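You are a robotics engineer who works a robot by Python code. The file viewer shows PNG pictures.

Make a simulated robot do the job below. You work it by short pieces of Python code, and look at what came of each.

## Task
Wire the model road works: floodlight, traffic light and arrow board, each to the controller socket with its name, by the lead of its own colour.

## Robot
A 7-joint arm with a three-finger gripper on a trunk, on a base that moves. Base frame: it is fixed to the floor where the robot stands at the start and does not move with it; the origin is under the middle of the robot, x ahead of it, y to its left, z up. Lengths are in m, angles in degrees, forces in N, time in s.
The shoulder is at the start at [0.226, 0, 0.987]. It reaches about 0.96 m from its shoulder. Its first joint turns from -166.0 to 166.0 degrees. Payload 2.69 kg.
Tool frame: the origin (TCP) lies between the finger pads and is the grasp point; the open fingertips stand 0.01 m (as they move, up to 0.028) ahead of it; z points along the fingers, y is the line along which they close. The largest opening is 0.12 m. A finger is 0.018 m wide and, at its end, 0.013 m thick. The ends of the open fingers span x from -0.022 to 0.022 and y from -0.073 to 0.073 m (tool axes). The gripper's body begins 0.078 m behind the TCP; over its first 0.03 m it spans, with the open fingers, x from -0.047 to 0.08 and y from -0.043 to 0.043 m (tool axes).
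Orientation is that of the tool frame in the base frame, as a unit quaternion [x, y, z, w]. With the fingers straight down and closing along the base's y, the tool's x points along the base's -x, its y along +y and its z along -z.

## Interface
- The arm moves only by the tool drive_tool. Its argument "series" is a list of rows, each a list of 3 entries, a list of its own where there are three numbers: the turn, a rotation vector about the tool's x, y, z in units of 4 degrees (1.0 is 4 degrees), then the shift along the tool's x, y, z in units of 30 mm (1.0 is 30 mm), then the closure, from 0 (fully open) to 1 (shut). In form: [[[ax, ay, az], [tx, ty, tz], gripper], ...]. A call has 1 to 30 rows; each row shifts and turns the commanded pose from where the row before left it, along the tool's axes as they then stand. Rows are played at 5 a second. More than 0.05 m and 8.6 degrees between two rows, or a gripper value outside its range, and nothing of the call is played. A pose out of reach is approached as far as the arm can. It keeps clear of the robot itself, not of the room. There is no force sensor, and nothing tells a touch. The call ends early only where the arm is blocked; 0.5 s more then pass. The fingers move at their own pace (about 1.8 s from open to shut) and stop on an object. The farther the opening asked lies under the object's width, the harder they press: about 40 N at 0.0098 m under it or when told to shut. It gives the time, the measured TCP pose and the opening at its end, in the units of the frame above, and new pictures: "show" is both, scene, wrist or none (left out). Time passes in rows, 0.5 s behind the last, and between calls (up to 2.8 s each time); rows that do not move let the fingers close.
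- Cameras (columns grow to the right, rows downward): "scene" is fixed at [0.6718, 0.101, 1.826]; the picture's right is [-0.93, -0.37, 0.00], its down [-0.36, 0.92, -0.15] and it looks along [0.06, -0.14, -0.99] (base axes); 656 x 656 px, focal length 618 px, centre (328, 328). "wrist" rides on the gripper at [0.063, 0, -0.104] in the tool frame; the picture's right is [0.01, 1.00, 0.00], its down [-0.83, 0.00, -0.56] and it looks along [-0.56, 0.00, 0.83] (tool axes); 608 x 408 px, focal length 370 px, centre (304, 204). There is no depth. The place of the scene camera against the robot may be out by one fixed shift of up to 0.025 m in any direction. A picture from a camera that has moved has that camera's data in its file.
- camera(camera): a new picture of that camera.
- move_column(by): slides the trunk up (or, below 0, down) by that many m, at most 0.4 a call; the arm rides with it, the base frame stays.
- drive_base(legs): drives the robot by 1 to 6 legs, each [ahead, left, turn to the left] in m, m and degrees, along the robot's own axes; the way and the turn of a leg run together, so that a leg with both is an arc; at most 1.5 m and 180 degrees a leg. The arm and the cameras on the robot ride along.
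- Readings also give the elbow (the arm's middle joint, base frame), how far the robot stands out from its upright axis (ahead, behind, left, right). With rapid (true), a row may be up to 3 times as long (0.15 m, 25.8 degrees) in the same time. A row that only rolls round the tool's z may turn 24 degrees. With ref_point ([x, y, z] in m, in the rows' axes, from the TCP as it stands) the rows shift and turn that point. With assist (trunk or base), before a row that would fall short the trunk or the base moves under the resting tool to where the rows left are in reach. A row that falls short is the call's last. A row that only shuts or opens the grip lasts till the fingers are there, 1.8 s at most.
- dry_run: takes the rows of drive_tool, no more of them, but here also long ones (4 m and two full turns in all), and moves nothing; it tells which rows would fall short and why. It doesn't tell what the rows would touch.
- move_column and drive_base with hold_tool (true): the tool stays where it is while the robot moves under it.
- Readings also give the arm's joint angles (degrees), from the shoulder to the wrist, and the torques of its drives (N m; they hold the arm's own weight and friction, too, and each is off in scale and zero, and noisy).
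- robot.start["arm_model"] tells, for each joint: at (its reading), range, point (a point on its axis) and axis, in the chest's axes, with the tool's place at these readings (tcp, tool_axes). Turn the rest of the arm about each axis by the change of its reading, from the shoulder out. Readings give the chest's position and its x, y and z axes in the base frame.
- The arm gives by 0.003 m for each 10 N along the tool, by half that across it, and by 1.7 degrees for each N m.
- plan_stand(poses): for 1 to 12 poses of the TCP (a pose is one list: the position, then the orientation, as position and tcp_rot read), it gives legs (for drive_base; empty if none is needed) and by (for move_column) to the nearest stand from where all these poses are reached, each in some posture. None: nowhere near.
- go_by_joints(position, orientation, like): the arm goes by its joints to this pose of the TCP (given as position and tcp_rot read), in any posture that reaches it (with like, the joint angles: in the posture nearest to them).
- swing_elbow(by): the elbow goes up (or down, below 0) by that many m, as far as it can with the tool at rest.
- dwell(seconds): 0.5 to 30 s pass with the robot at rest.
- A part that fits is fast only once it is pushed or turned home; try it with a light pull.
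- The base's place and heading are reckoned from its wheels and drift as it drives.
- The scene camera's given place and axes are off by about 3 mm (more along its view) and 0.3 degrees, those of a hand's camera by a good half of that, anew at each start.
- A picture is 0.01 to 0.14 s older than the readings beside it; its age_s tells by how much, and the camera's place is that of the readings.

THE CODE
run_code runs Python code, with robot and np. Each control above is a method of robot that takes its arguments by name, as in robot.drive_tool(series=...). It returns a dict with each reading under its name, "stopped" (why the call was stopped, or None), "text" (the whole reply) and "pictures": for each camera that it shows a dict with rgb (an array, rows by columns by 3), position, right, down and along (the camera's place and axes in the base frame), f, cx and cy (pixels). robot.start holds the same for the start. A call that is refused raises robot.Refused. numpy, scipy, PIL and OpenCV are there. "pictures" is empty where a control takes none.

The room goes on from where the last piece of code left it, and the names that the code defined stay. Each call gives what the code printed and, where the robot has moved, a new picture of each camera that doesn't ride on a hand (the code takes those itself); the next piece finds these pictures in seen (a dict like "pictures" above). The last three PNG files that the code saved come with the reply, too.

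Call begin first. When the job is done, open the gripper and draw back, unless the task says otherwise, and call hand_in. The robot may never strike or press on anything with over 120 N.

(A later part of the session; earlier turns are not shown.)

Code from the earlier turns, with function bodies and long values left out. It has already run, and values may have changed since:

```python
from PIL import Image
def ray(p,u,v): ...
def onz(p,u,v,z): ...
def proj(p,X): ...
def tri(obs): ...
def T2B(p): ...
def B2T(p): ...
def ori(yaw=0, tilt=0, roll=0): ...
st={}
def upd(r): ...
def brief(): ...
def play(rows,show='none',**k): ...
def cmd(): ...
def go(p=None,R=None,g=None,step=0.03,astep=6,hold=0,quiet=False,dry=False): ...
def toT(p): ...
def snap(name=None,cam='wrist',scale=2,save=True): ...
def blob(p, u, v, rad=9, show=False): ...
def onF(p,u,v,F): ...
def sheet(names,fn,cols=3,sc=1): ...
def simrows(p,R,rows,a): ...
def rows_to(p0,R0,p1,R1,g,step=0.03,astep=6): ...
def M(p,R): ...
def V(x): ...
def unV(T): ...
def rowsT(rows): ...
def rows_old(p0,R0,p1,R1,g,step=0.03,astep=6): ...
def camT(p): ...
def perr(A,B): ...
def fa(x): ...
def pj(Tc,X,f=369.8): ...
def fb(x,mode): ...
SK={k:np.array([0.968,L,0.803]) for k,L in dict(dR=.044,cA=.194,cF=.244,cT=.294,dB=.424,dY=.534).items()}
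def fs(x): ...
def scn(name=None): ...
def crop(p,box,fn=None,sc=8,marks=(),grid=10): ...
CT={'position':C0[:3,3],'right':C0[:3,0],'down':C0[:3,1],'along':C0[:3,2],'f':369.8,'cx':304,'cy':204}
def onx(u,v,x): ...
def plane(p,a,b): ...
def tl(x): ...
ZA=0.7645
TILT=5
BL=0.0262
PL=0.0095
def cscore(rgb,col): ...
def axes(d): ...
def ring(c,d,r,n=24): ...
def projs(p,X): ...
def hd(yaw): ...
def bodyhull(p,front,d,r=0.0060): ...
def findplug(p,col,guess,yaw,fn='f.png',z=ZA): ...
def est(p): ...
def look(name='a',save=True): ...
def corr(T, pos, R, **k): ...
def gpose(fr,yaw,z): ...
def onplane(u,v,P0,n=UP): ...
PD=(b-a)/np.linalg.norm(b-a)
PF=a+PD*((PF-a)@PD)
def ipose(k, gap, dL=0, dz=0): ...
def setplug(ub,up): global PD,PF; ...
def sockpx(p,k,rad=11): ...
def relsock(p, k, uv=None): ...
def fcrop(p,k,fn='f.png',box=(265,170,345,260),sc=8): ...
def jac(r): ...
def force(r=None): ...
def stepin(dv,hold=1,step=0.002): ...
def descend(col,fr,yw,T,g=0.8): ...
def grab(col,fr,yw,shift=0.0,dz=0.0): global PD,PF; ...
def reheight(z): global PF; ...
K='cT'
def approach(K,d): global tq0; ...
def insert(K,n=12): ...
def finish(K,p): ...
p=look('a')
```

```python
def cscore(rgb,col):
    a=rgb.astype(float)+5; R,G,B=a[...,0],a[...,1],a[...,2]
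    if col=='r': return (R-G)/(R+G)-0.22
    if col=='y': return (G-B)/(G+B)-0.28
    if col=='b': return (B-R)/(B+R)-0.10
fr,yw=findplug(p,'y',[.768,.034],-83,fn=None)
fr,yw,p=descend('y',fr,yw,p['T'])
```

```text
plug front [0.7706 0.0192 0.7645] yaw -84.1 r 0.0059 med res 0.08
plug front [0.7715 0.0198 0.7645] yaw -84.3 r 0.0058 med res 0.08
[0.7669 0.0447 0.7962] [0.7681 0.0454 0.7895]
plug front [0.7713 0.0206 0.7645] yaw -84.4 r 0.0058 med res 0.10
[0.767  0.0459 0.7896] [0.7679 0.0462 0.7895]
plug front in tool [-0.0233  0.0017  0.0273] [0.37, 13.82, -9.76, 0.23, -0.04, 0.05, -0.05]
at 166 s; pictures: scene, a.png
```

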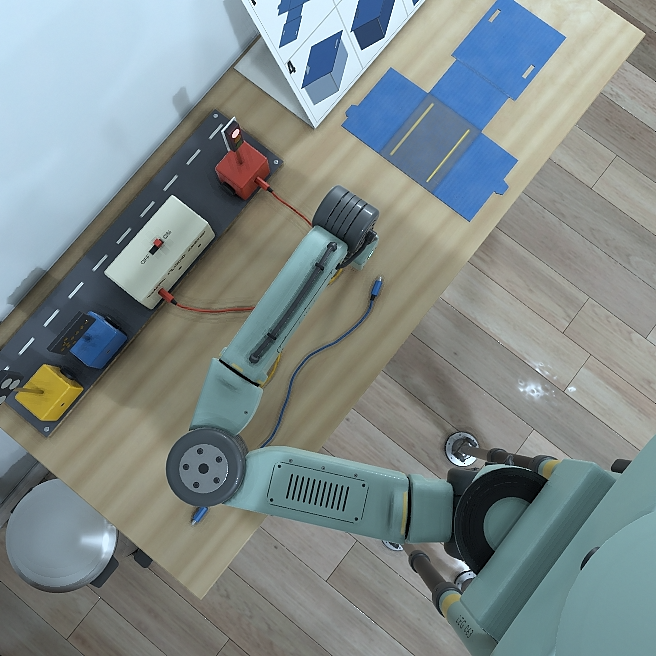

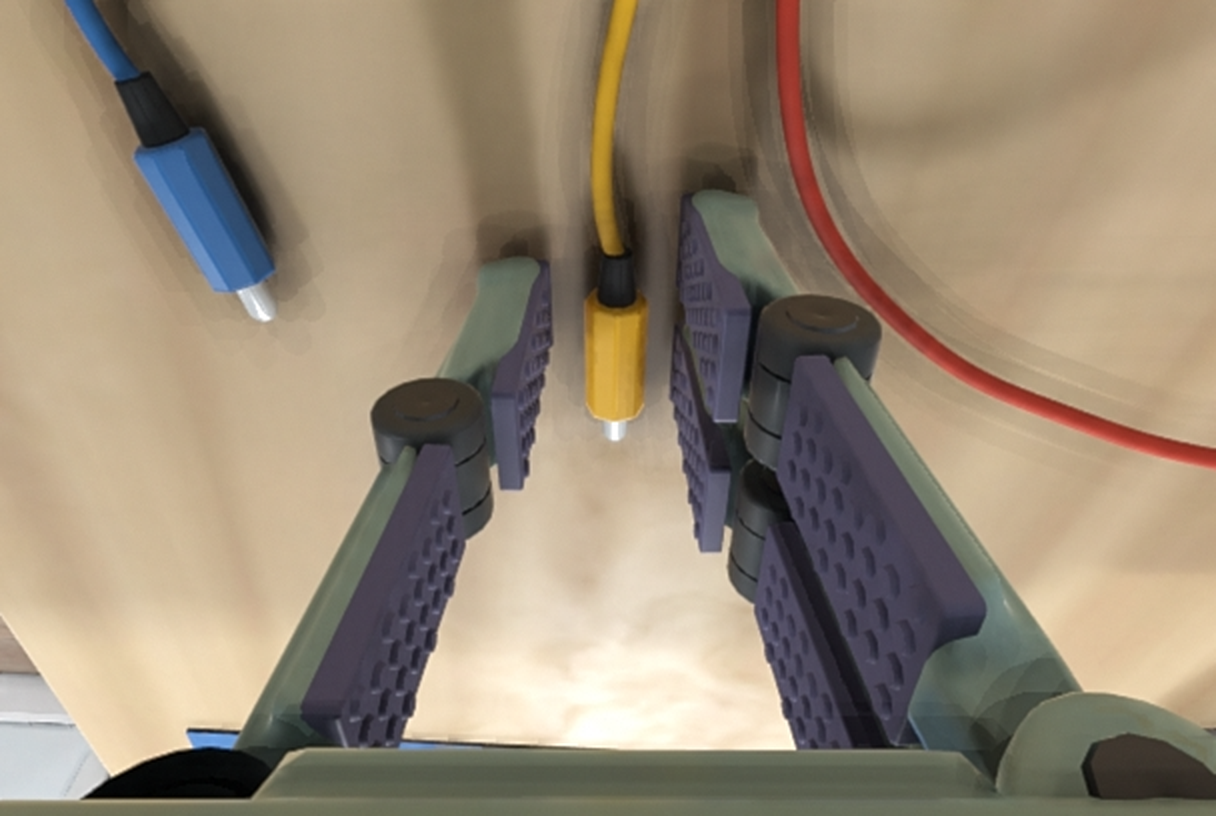

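```python
p=grab('y',fr,yw,dz=-0.0003)
```

```text
t 168.3 p [0.7672 0.046  0.7891] yaw -84.0 z [ 0.0104 -0.0859 -0.9963] w 0.0122 q [-34.8, 91.6, 86.4, 119.6, -92.9, -87.3, -1.4] stop None
plug front [0.7709 0.0189 0.7645] yaw -85.7 r 0.0059 med res 0.29
[0.7671 0.0452 0.7901] [-0.0242  0.0009  0.0279] [-0.9957 -0.0286  0.0878]
t 169.8 p [0.7668 0.0488 0.8292] yaw -84.0 z [ 0.0104 -0.0859 -0.9963] w 0.0122 q [-34.9, 93.7, 81.6, 118.9, -97.1, -90.5, -1.1] stop None
at 170 s; pictures: scene, f.png
```

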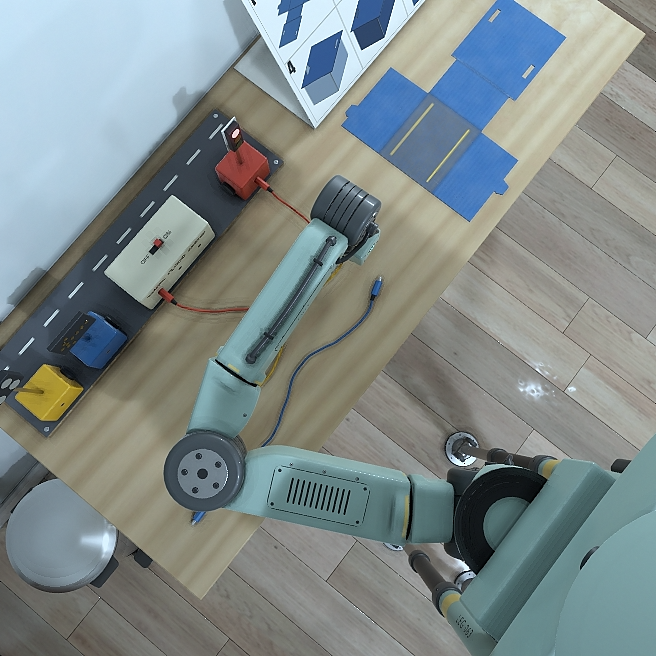

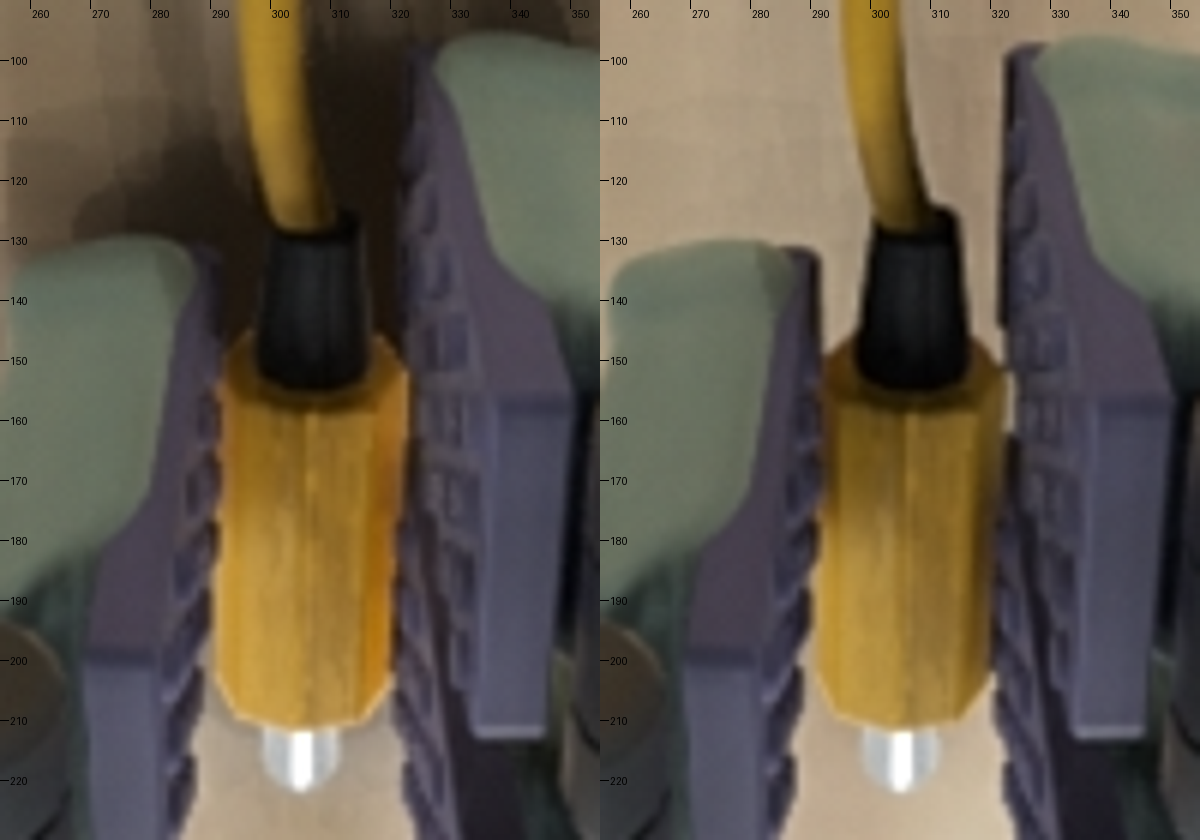

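```python
reheight(0.0274); setplug(307.2,305.1)
K='cF'
go([0.79,0.11,0.90],ori(-65,TILT),step=0.015,astep=5,quiet=True)
go([0.90,0.235,0.88],ori(0,TILT),step=0.015,astep=5,quiet=True)
q,R=ipose(K,0.02); go(q,R,step=0.01,hold=3)
p=look('a'); crop(p,(255,110,355,270),'f.png',sc=6,marks=[proj(p,SK[K]),(*proj(CT,PF+PD*PL),(0,0,255))]); d=relsock(p,K)
```

```text
PF [-0.0239  0.0008  0.0274] PD [-0.9961 -0.0139  0.0871]
t 177.0 p [0.9161 0.2447 0.8262] yaw 1.0 z [ 0.0864  0.0037 -0.9963] w 0.0122 q [-50.3, 96.6, 84.8, 99.8, -93.5, -90.9, -51.4] stop None
sock px [301.764  249.0054] [13.75  9.75] pred [299.3042 248.5639] socket-tip mm [17.7568 -1.0884  1.38  ] plug dir [ 1.      0.0029 -0.0005]
at 177 s; pictures: scene, a.png, f.png
```

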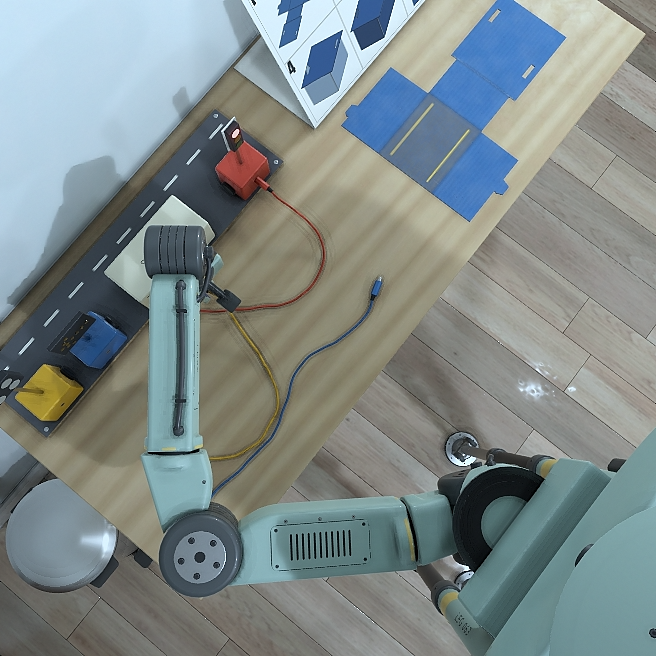

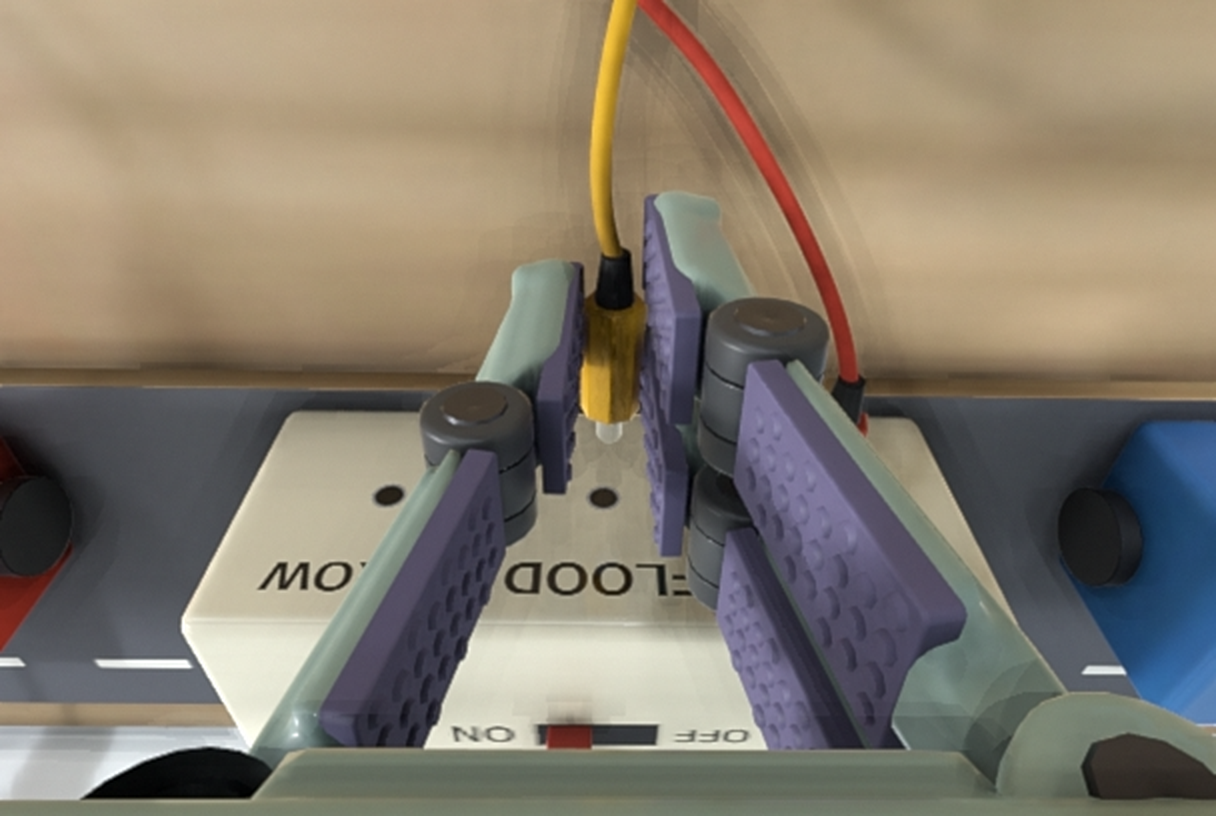

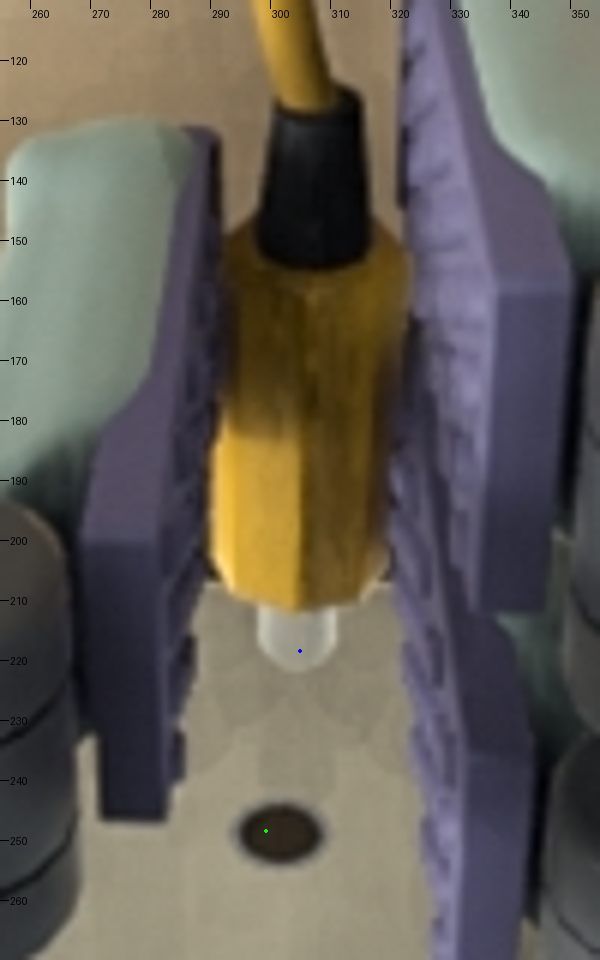

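```python
setplug(307.4,304.4)
q,R=ipose(K,0.02); go(R=R,hold=2,quiet=True); p=look('a',False); d=relsock(p,K)
tgt=approach(K,d)
```

```text
PF [-0.0239  0.0006  0.0274] PD [-0.9959 -0.0239  0.0871]
sock px [300.9535 248.7991] [13.875  9.875] pred [299.7759 247.9829] socket-tip mm [17.8719 -0.9981  1.175 ] plug dir [1.     0.0004 0.001 ]
sock px [304.9269 238.8523] [14.     9.875] pred [304.793  238.7785] socket-tip mm [11.7891  0.7036  0.6857] plug dir [ 1.      0.0018 -0.0001]
sock px [303.9066 232.9587] [14.125  9.5  ] pred [300.4217 234.1954] socket-tip mm [ 8.8717  0.1353 -0.1502] plug dir [ 1.      0.0007 -0.    ]
sock px [303.3514 228.14  ] [14.125  8.75 ] pred [301.6606 227.6304] socket-tip mm [ 5.6278 -0.203   0.142 ] plug dir [1.     0.002  0.0004]
sock px [305.3703 227.2852] [14.25   8.875] pred [302.8741 226.8107] socket-tip mm [ 5.4801  0.7018 -0.2997] plug dir [ 1.      0.0012 -0.0002]
targets [[ 0.0726 -0.2717  0.1469]
 [-0.0557 -0.1364 -0.0033]
 [-0.8766 -0.3935  0.1987]
 [ 0.588   0.4211 -0.1798]]
tip-sock mm [-2.8 -0.  -0.2] meas-cmd [ 1.6 -0.1 -1.9  0.1 -0.   0. ] F [ 0.1 -0.2 -0.4] 0.0122 None
tip-sock mm [ 0.6  1.2 -1.9] meas-cmd [ 3.   1.2 -3.7  0.1 -0.   0. ] F [-0.8  0.5  0.8] 0.0122 None
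at 183 s; pictures: scene, f.png
```

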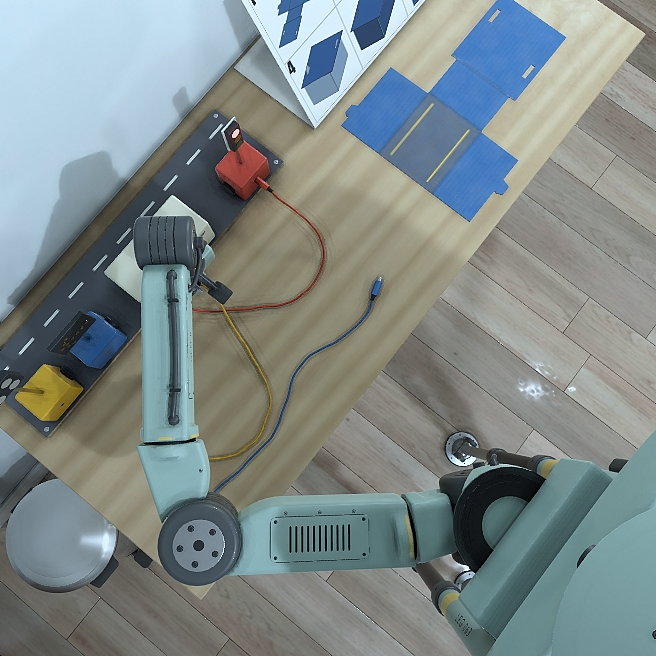

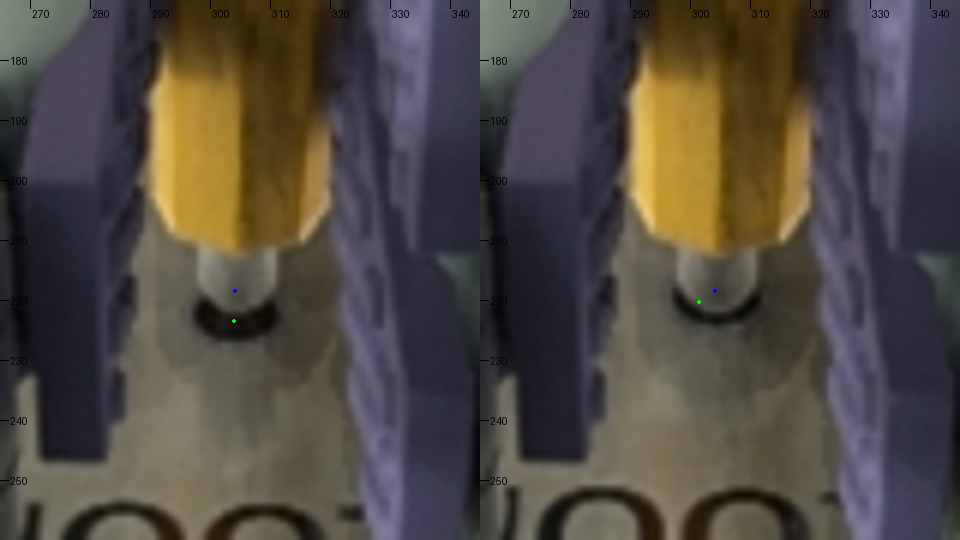

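```python
p=insert(K)
```

```text
tip-sock mm [ 1.5  1.6 -1.4] meas-cmd [ 2.   1.6 -3.   0.   0.1 -0. ] F [2.1 1.6 0.2] 0.0122 None
tip-sock mm [ 2.5  0.7 -0.9] meas-cmd [ 1.1  0.8 -2.4 -0.   0.2 -0.1] F [ 3.4  1.3 -0. ] 0.0122 None
tip-sock mm [ 4.3  0.8 -1.1] meas-cmd [ 0.9  0.8 -2.6  0.1  0.4  0. ] F [ 6.1  0.9 -0.5] 0.0122 None
tip-sock mm [ 4.2  0.6 -0.7] meas-cmd [-1.1  0.6 -2.1  0.   0.5  0. ] F [ 9.1  0.7 -0.3] 0.0122 None
tip-sock mm [ 8.3  0.5 -1.3] meas-cmd [ 1.   0.5 -2.8  0.1  0.5 -0.1] F [8.  1.  0.4] 0.0122 None
tip-sock mm [ 9.2  1.2 -1. ] meas-cmd [-0.1  1.2 -2.4  0.1  0.6 -0. ] F [ 9.1  1.1 -0.2] 0.0122 None
tip-sock mm [ 9.3  0.3 -1.3] meas-cmd [-1.9  0.3 -2.5  0.1  0.9 -0. ] F [16.   0.6 -0.2] 0.0122 None
tip-sock mm [ 9.7  0.5 -0.5] meas-cmd [-3.4  0.6 -1.5  0.   1.1 -0.1] F [18.8  1.5  0. ] 0.0122 None
stop force
at 187 s; pictures: scene, f.png
```

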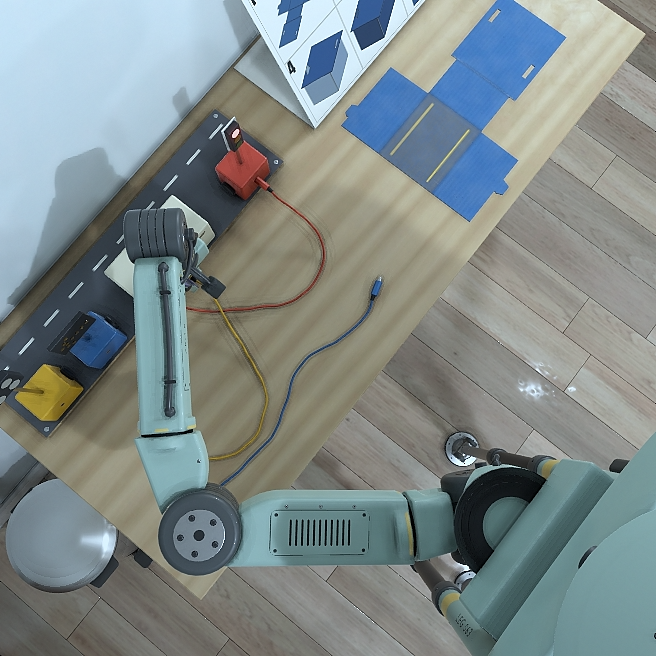

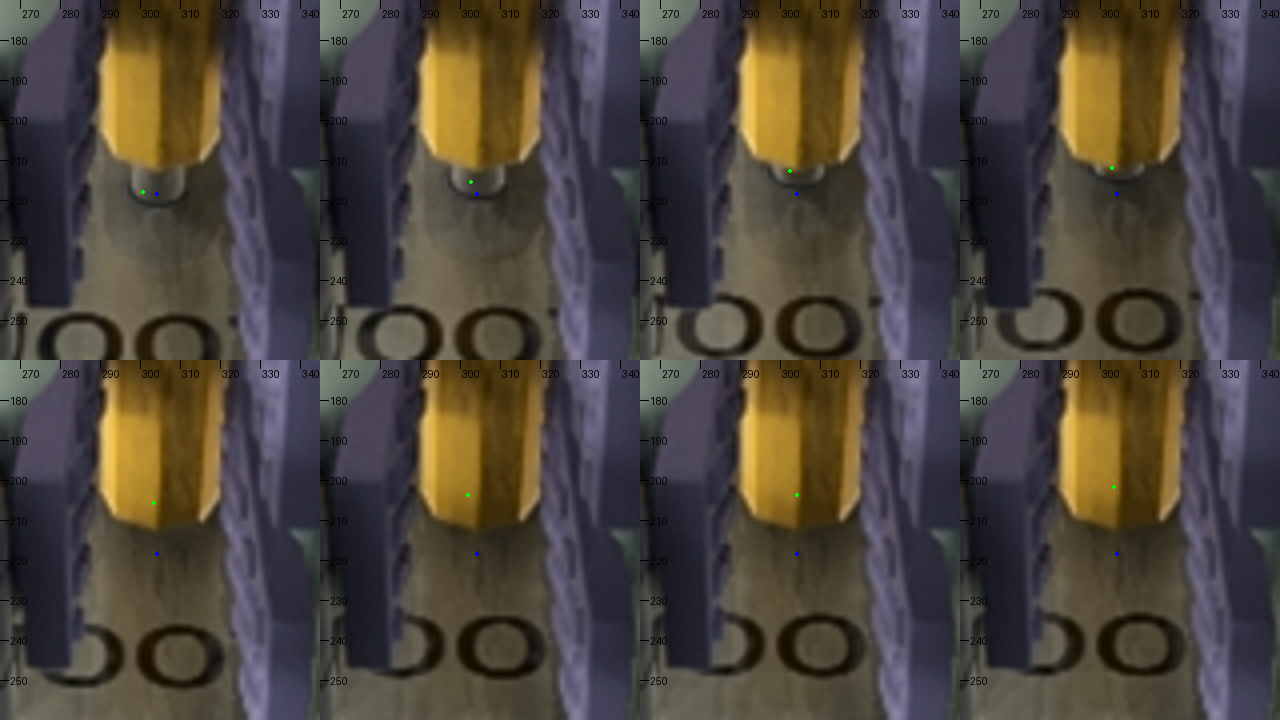

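```python
p=finish(K,p)
go([0.85,0.25,0.90],ori(20,TILT),quiet=True)
go([0.77,0.48,0.88],ori(80,TILT),g=0.6,hold=2)
p=look('b')
```

```text
tip-sock mm [ 9.2  0.8 -1.7] meas-cmd [ 2.2  0.9 -3.4 -0.   0.1 -0. ] F [1.5 2.8 0.9] 0.0122 None
tip-sock mm [ 9.8  0.7 -1.1] meas-cmd [ 3.8  0.7 -2.9  0.  -0.1  0.1] F [-3.6  1.8  0.9] 0.0122 None
tip-sock mm [ 9.2  0.8 -0.7] meas-cmd [-3.   0.7 -1.9  0.1  0.8 -0.1] F [13.7 -0.2  0.6] 0.0122 None
tip-sock mm [ 9.2  0.8 -1.3] meas-cmd [ 0.8  0.7 -2.8  0.2  0.3  0. ] F [3.4 0.3 1.8] 0.0122 None
t 194.5 p [0.9136 0.2462 0.8771] yaw 1.4 z [ 0.0893 -0.0015 -0.996 ] w 0.0258 q [-50.4, 100.7, 81.0, 98.4, -98.1, -93.9, -51.2] stop None
t 198.1 p [0.7729 0.4802 0.8785] yaw 80.3 z [ 0.0159  0.0818 -0.9965] w 0.0481 q [-87.8, 103.6, 79.5, 112.8, -102.0, -95.4, -107.3] stop None
at 198 s; pictures: scene, f.png, a.png, b.png
```

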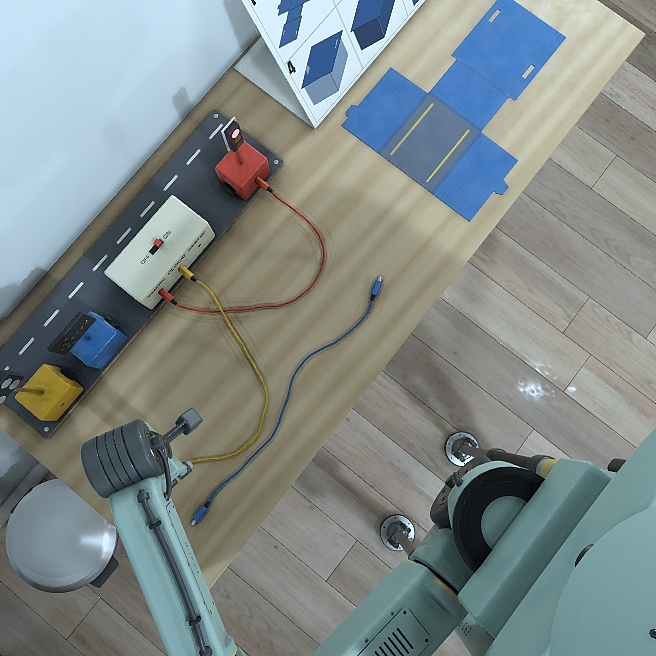

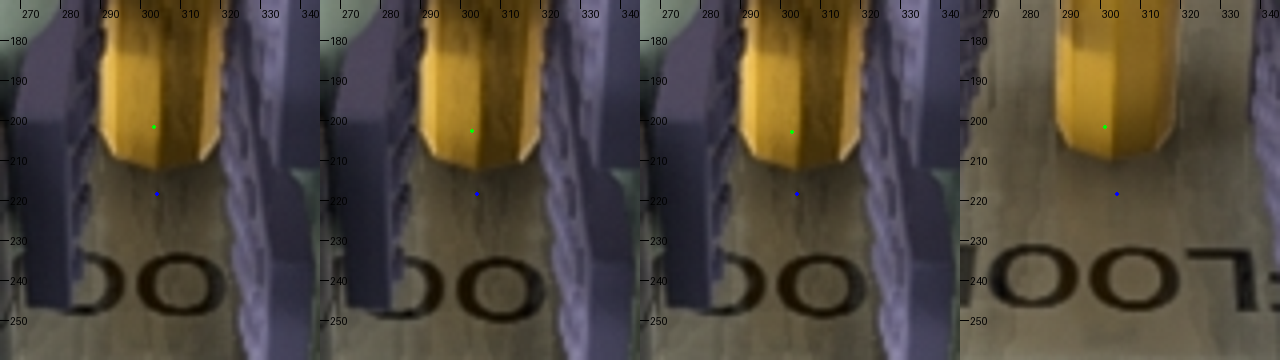

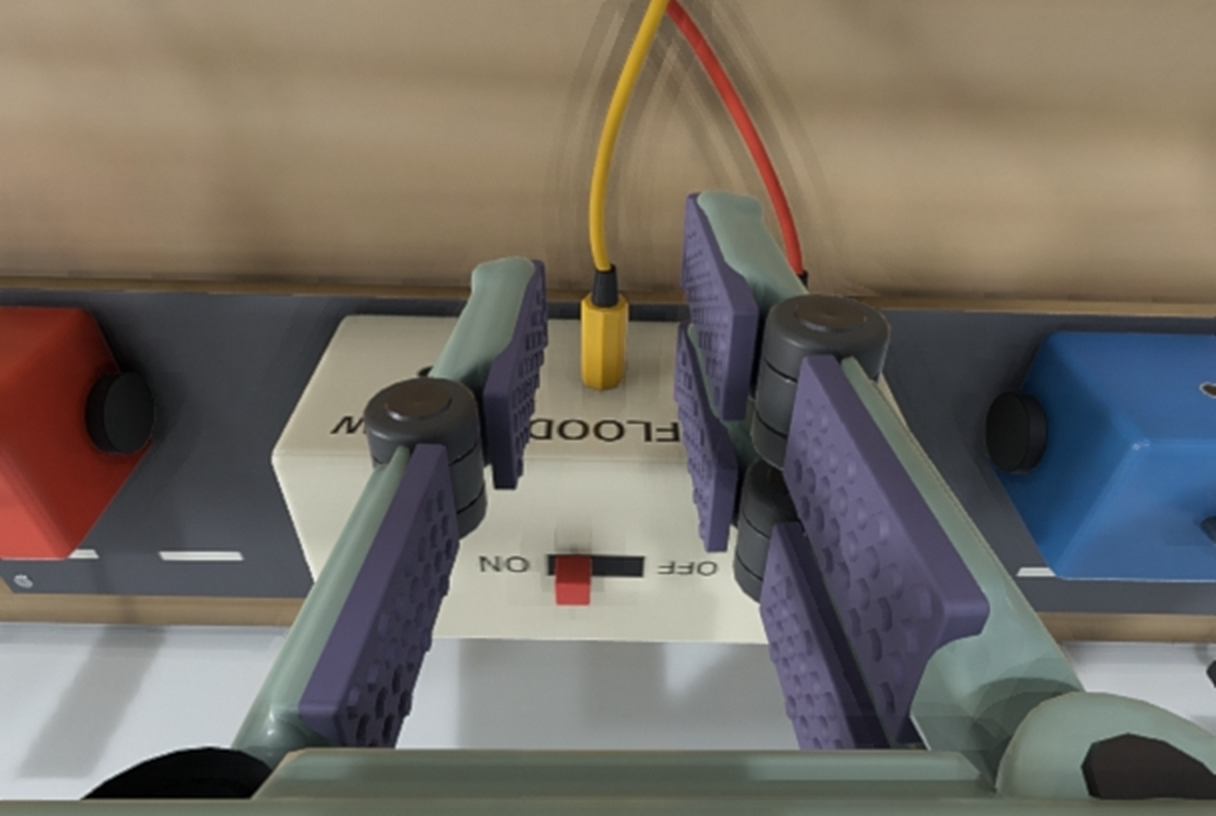

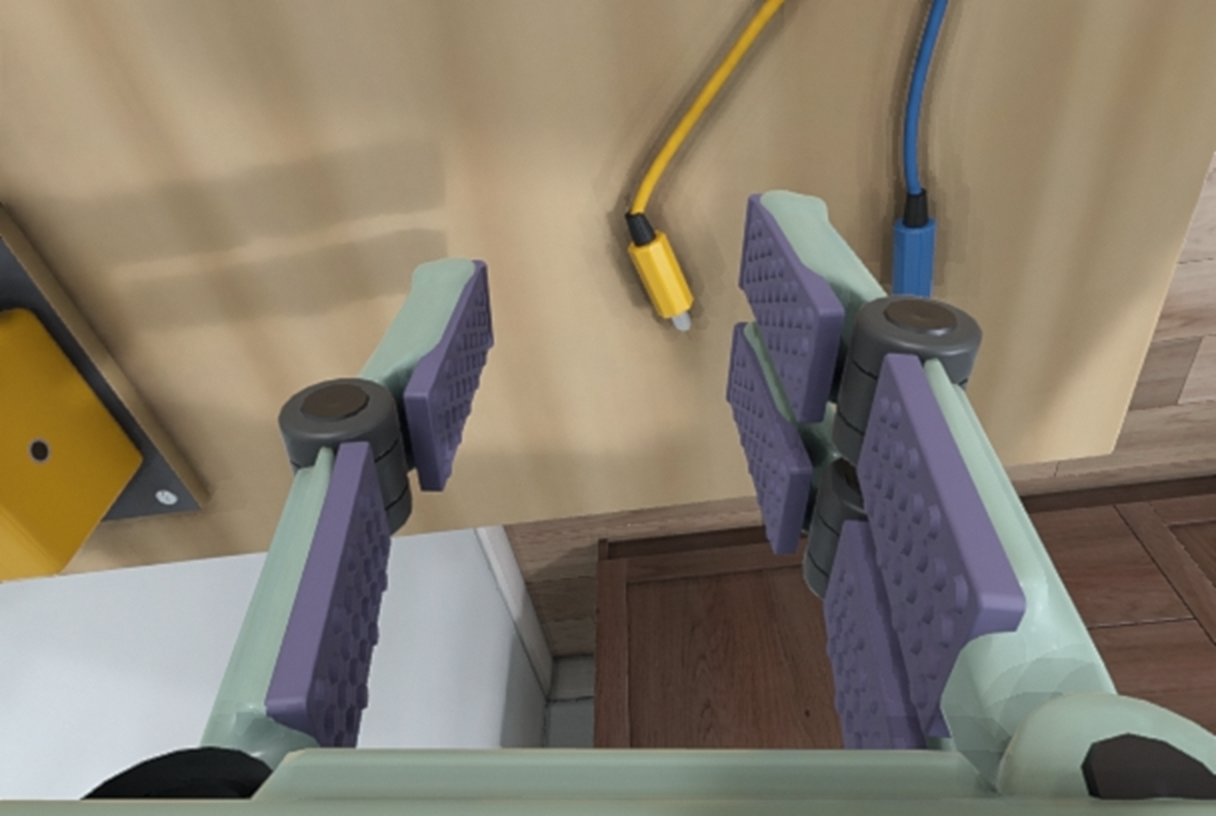

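```python
c=onz(p,660/2,273/2,ZA); fr,yw=findplug(p,'y',c,108,fn=None)
go(*gpose(fr,yw,0.815),g=0.76,hold=2)
p=look('a'); fr,yw=findplug(p,'y',c,yw)
```

```text
plug front [0.7606 0.5373 0.7645] yaw 105.1 r 0.0064 med res 0.17
t 199.6 p [0.77   0.5152 0.8106] yaw 105.2 z [-0.0192  0.0812 -0.9965] w 0.0288 q [-88.8, 99.7, 88.2, 111.0, -95.8, -91.1, -127.9] stop None
plug front [0.7604 0.5357 0.7645] yaw 104.6 r 0.0061 med res 0.21
at 200 s; pictures: scene, a.png, f.png
```

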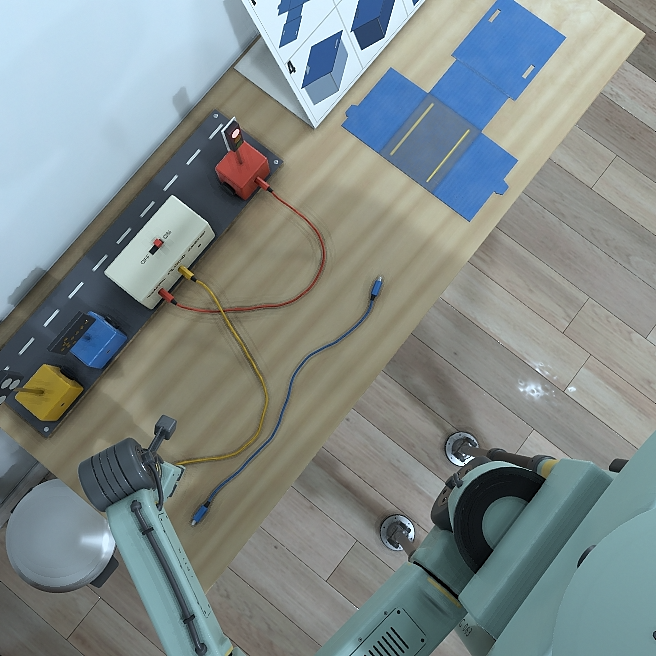

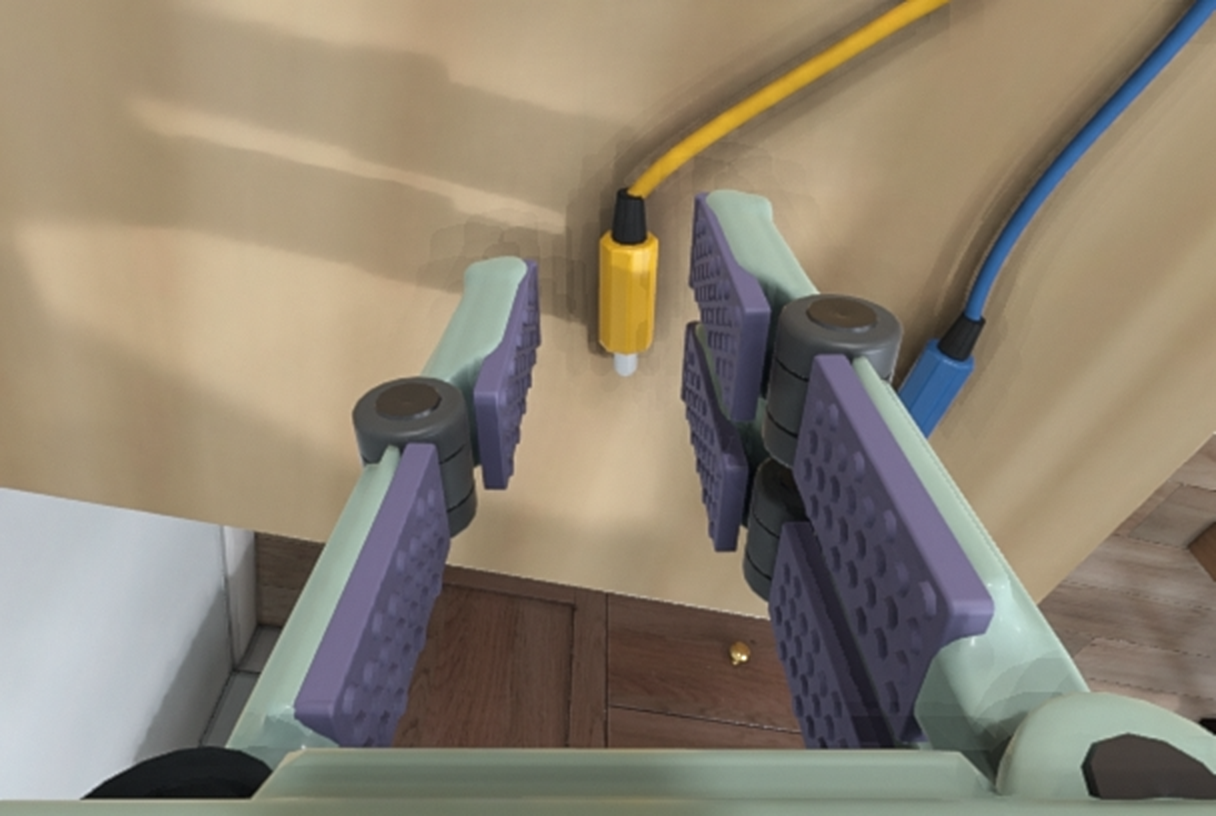

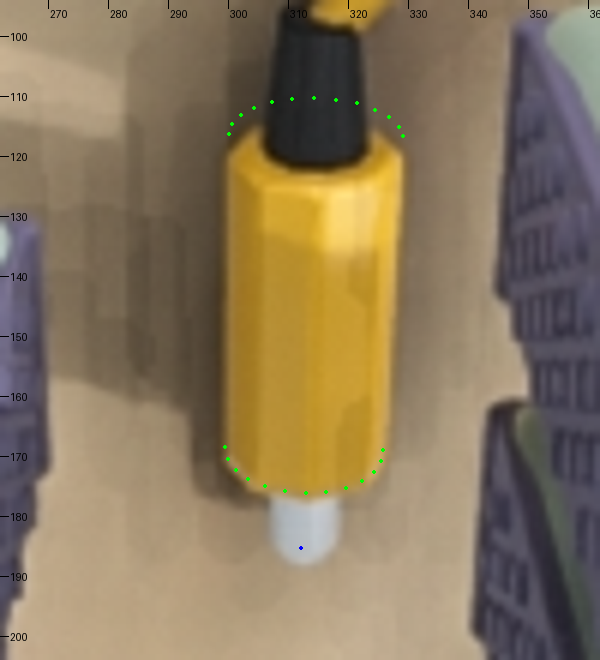

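```python
q,R=gpose(fr,yw,0.7895)
for uv in [(638,190),(660,170),(690,147),(720,127),(760,103)]:
    print(R.T@(onz(p,uv[0]/2,uv[1]/2,0.763)-q)*1000)
```

```text
[11.4762  2.4306 25.5972]
[15.7056  6.6896 25.2272]
[20.4084 12.3374 24.8157]
[24.3643 17.8324 24.4696]
[28.9535 24.9507 24.0681]
at 200 s; pictures: none, as the robot has not moved
```

```python
fr,yw,p=descend('y',fr,yw,p['T'],g=0.58)
```

```text
plug front [0.76   0.5363 0.7645] yaw 105.0 r 0.0060 med res 0.26
[0.7682 0.511  0.7986] [0.7675 0.5116 0.7895]
plug front [0.7602 0.5369 0.7645] yaw 104.9 r 0.0060 med res 0.14
[0.7683 0.5117 0.7898] [0.7677 0.5123 0.7895]
plug front in tool [-0.0243  0.0013  0.0274] [-0.26, 14.88, -9.9, -1.18, 0.13, -0.29, -0.02]
at 202 s; pictures: scene, a.png
```

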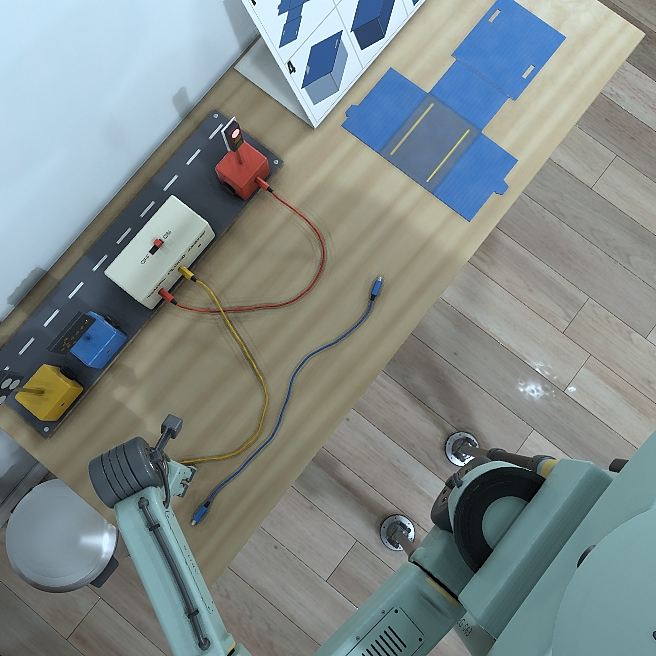

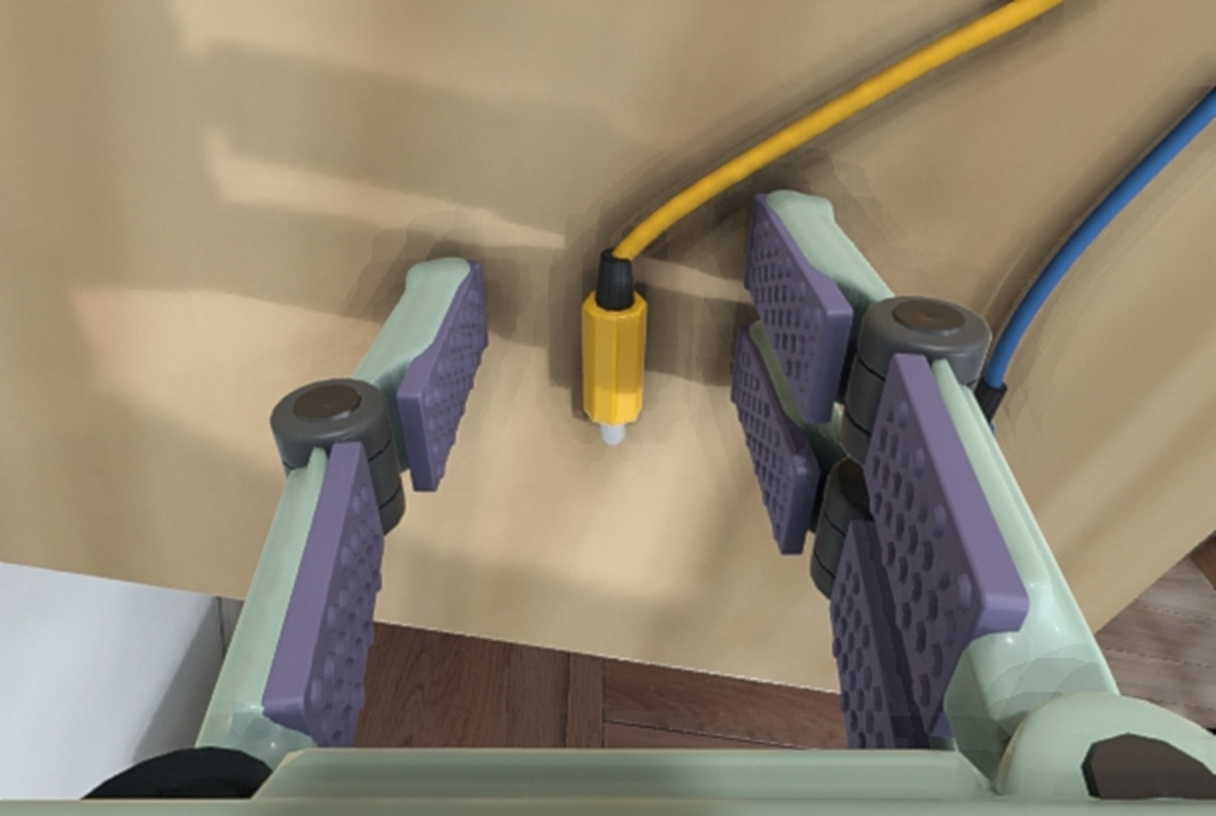

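```python
ims=[]
for g in (0.7,0.76,0.81,0.85):
    go(g=g,hold=1,quiet=True); p=look('a',False); ims.append(crop(p,(255,70,365,235),sc=3))
Image.fromarray(np.hstack(ims)).save('f.png')
fr,yw=findplug(p,'y',fr-hd(yw)*BL/2,yw,fn=None); print((np.linalg.inv(p['T'])@np.r_[fr,1])[:3])
```

```text
plug front [0.7624 0.5367 0.7645] yaw 104.7 r 0.0063 med res 0.39
[-0.0245 -0.0012  0.0282]
at 205 s; pictures: scene, f.png
```

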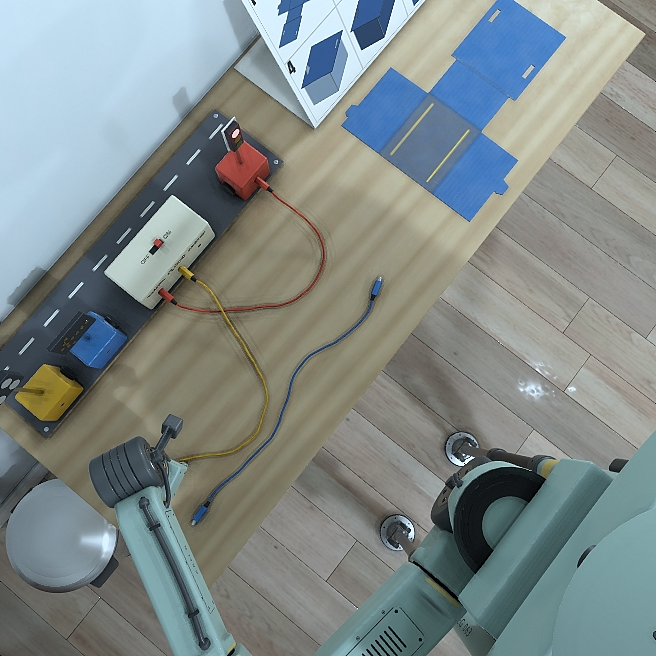

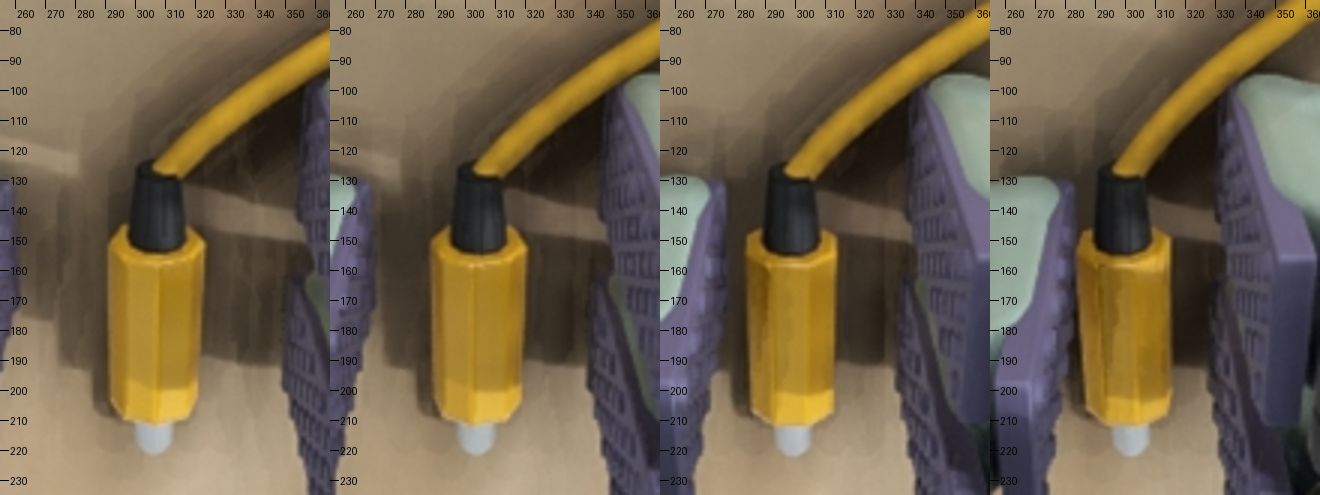

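```python
p=grab('y',fr,yw)
```

```text
t 207.5 p [0.7683 0.5111 0.7894] yaw 105.2 z [-0.0219  0.0804 -0.9965] w 0.0128 q [-88.9, 97.9, 90.0, 112.2, -93.5, -90.0, -128.9] stop None
plug front [0.7603 0.5367 0.7645] yaw 103.1 r 0.0056 med res 0.26
[0.7681 0.5105 0.7906] [-0.0251  0.0007  0.0283] [-0.996  -0.0349  0.0828]
t 209.0 p [0.7668 0.5081 0.829 ] yaw 105.2 z [-0.0219  0.0804 -0.9965] w 0.0128 q [-89.1, 101.2, 86.0, 111.6, -98.2, -92.5, -128.4] stop None
at 209 s; pictures: scene, f.png
```

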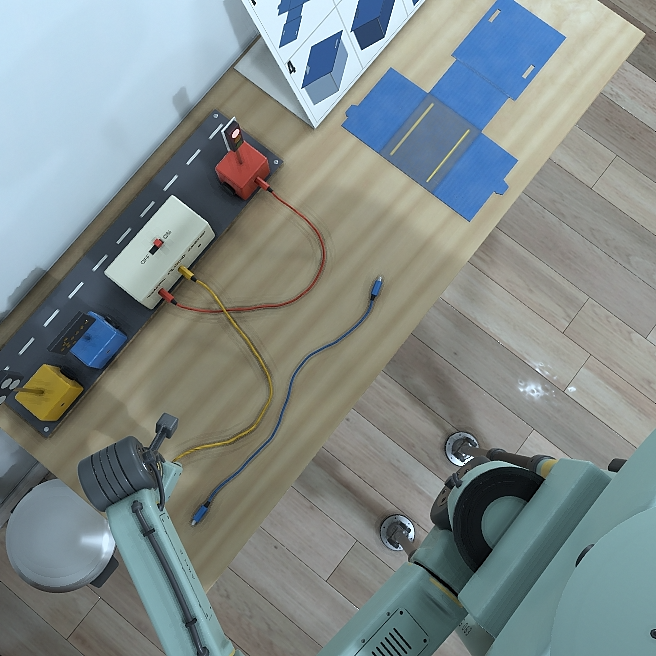

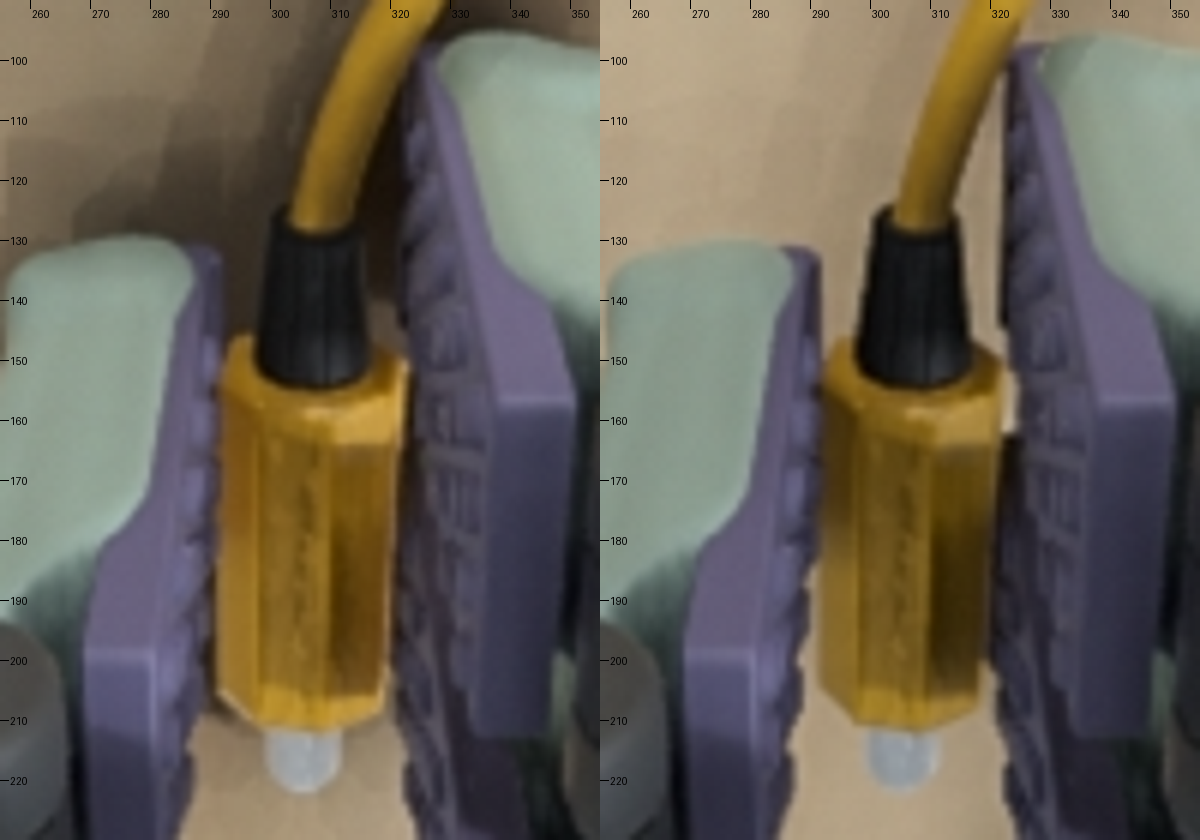

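```python
PF=np.array([-0.0239,0.0008,0.0274]); setplug(307.4,305.2)
K='dY'
go([0.80,0.50,0.85],ori(60,TILT),step=0.015,astep=5,quiet=True)
go([0.88,0.534,0.84],ori(0,TILT),step=0.015,astep=5,quiet=True)
q,R=ipose(K,0.022); go(q,R,step=0.01,hold=3)
p=look('a'); crop(p,(255,110,355,270),'f.png',sc=6,marks=[proj(p,SK[K]),(*proj(CT,PF+PD*PL),(0,0,255))]); d=relsock(p,K)
```

```text
PF [-0.0239  0.0009  0.0274] PD [-0.9961 -0.0147  0.0871]
t 215.7 p [0.9137 0.5339 0.826 ] yaw 0.7 z [ 0.0893 -0.0021 -0.996 ] w 0.0128 q [-71.1, 94.3, 84.6, 82.5, -92.5, -90.8, -13.1] stop None
sock px [303.878  247.5258] [13.625  9.25 ] pred [302.8294 249.9746] socket-tip mm [18.4776 -0.1943 -0.2758] plug dir [ 1.     -0.0019  0.003 ]
at 216 s; pictures: scene, a.png, f.png
```

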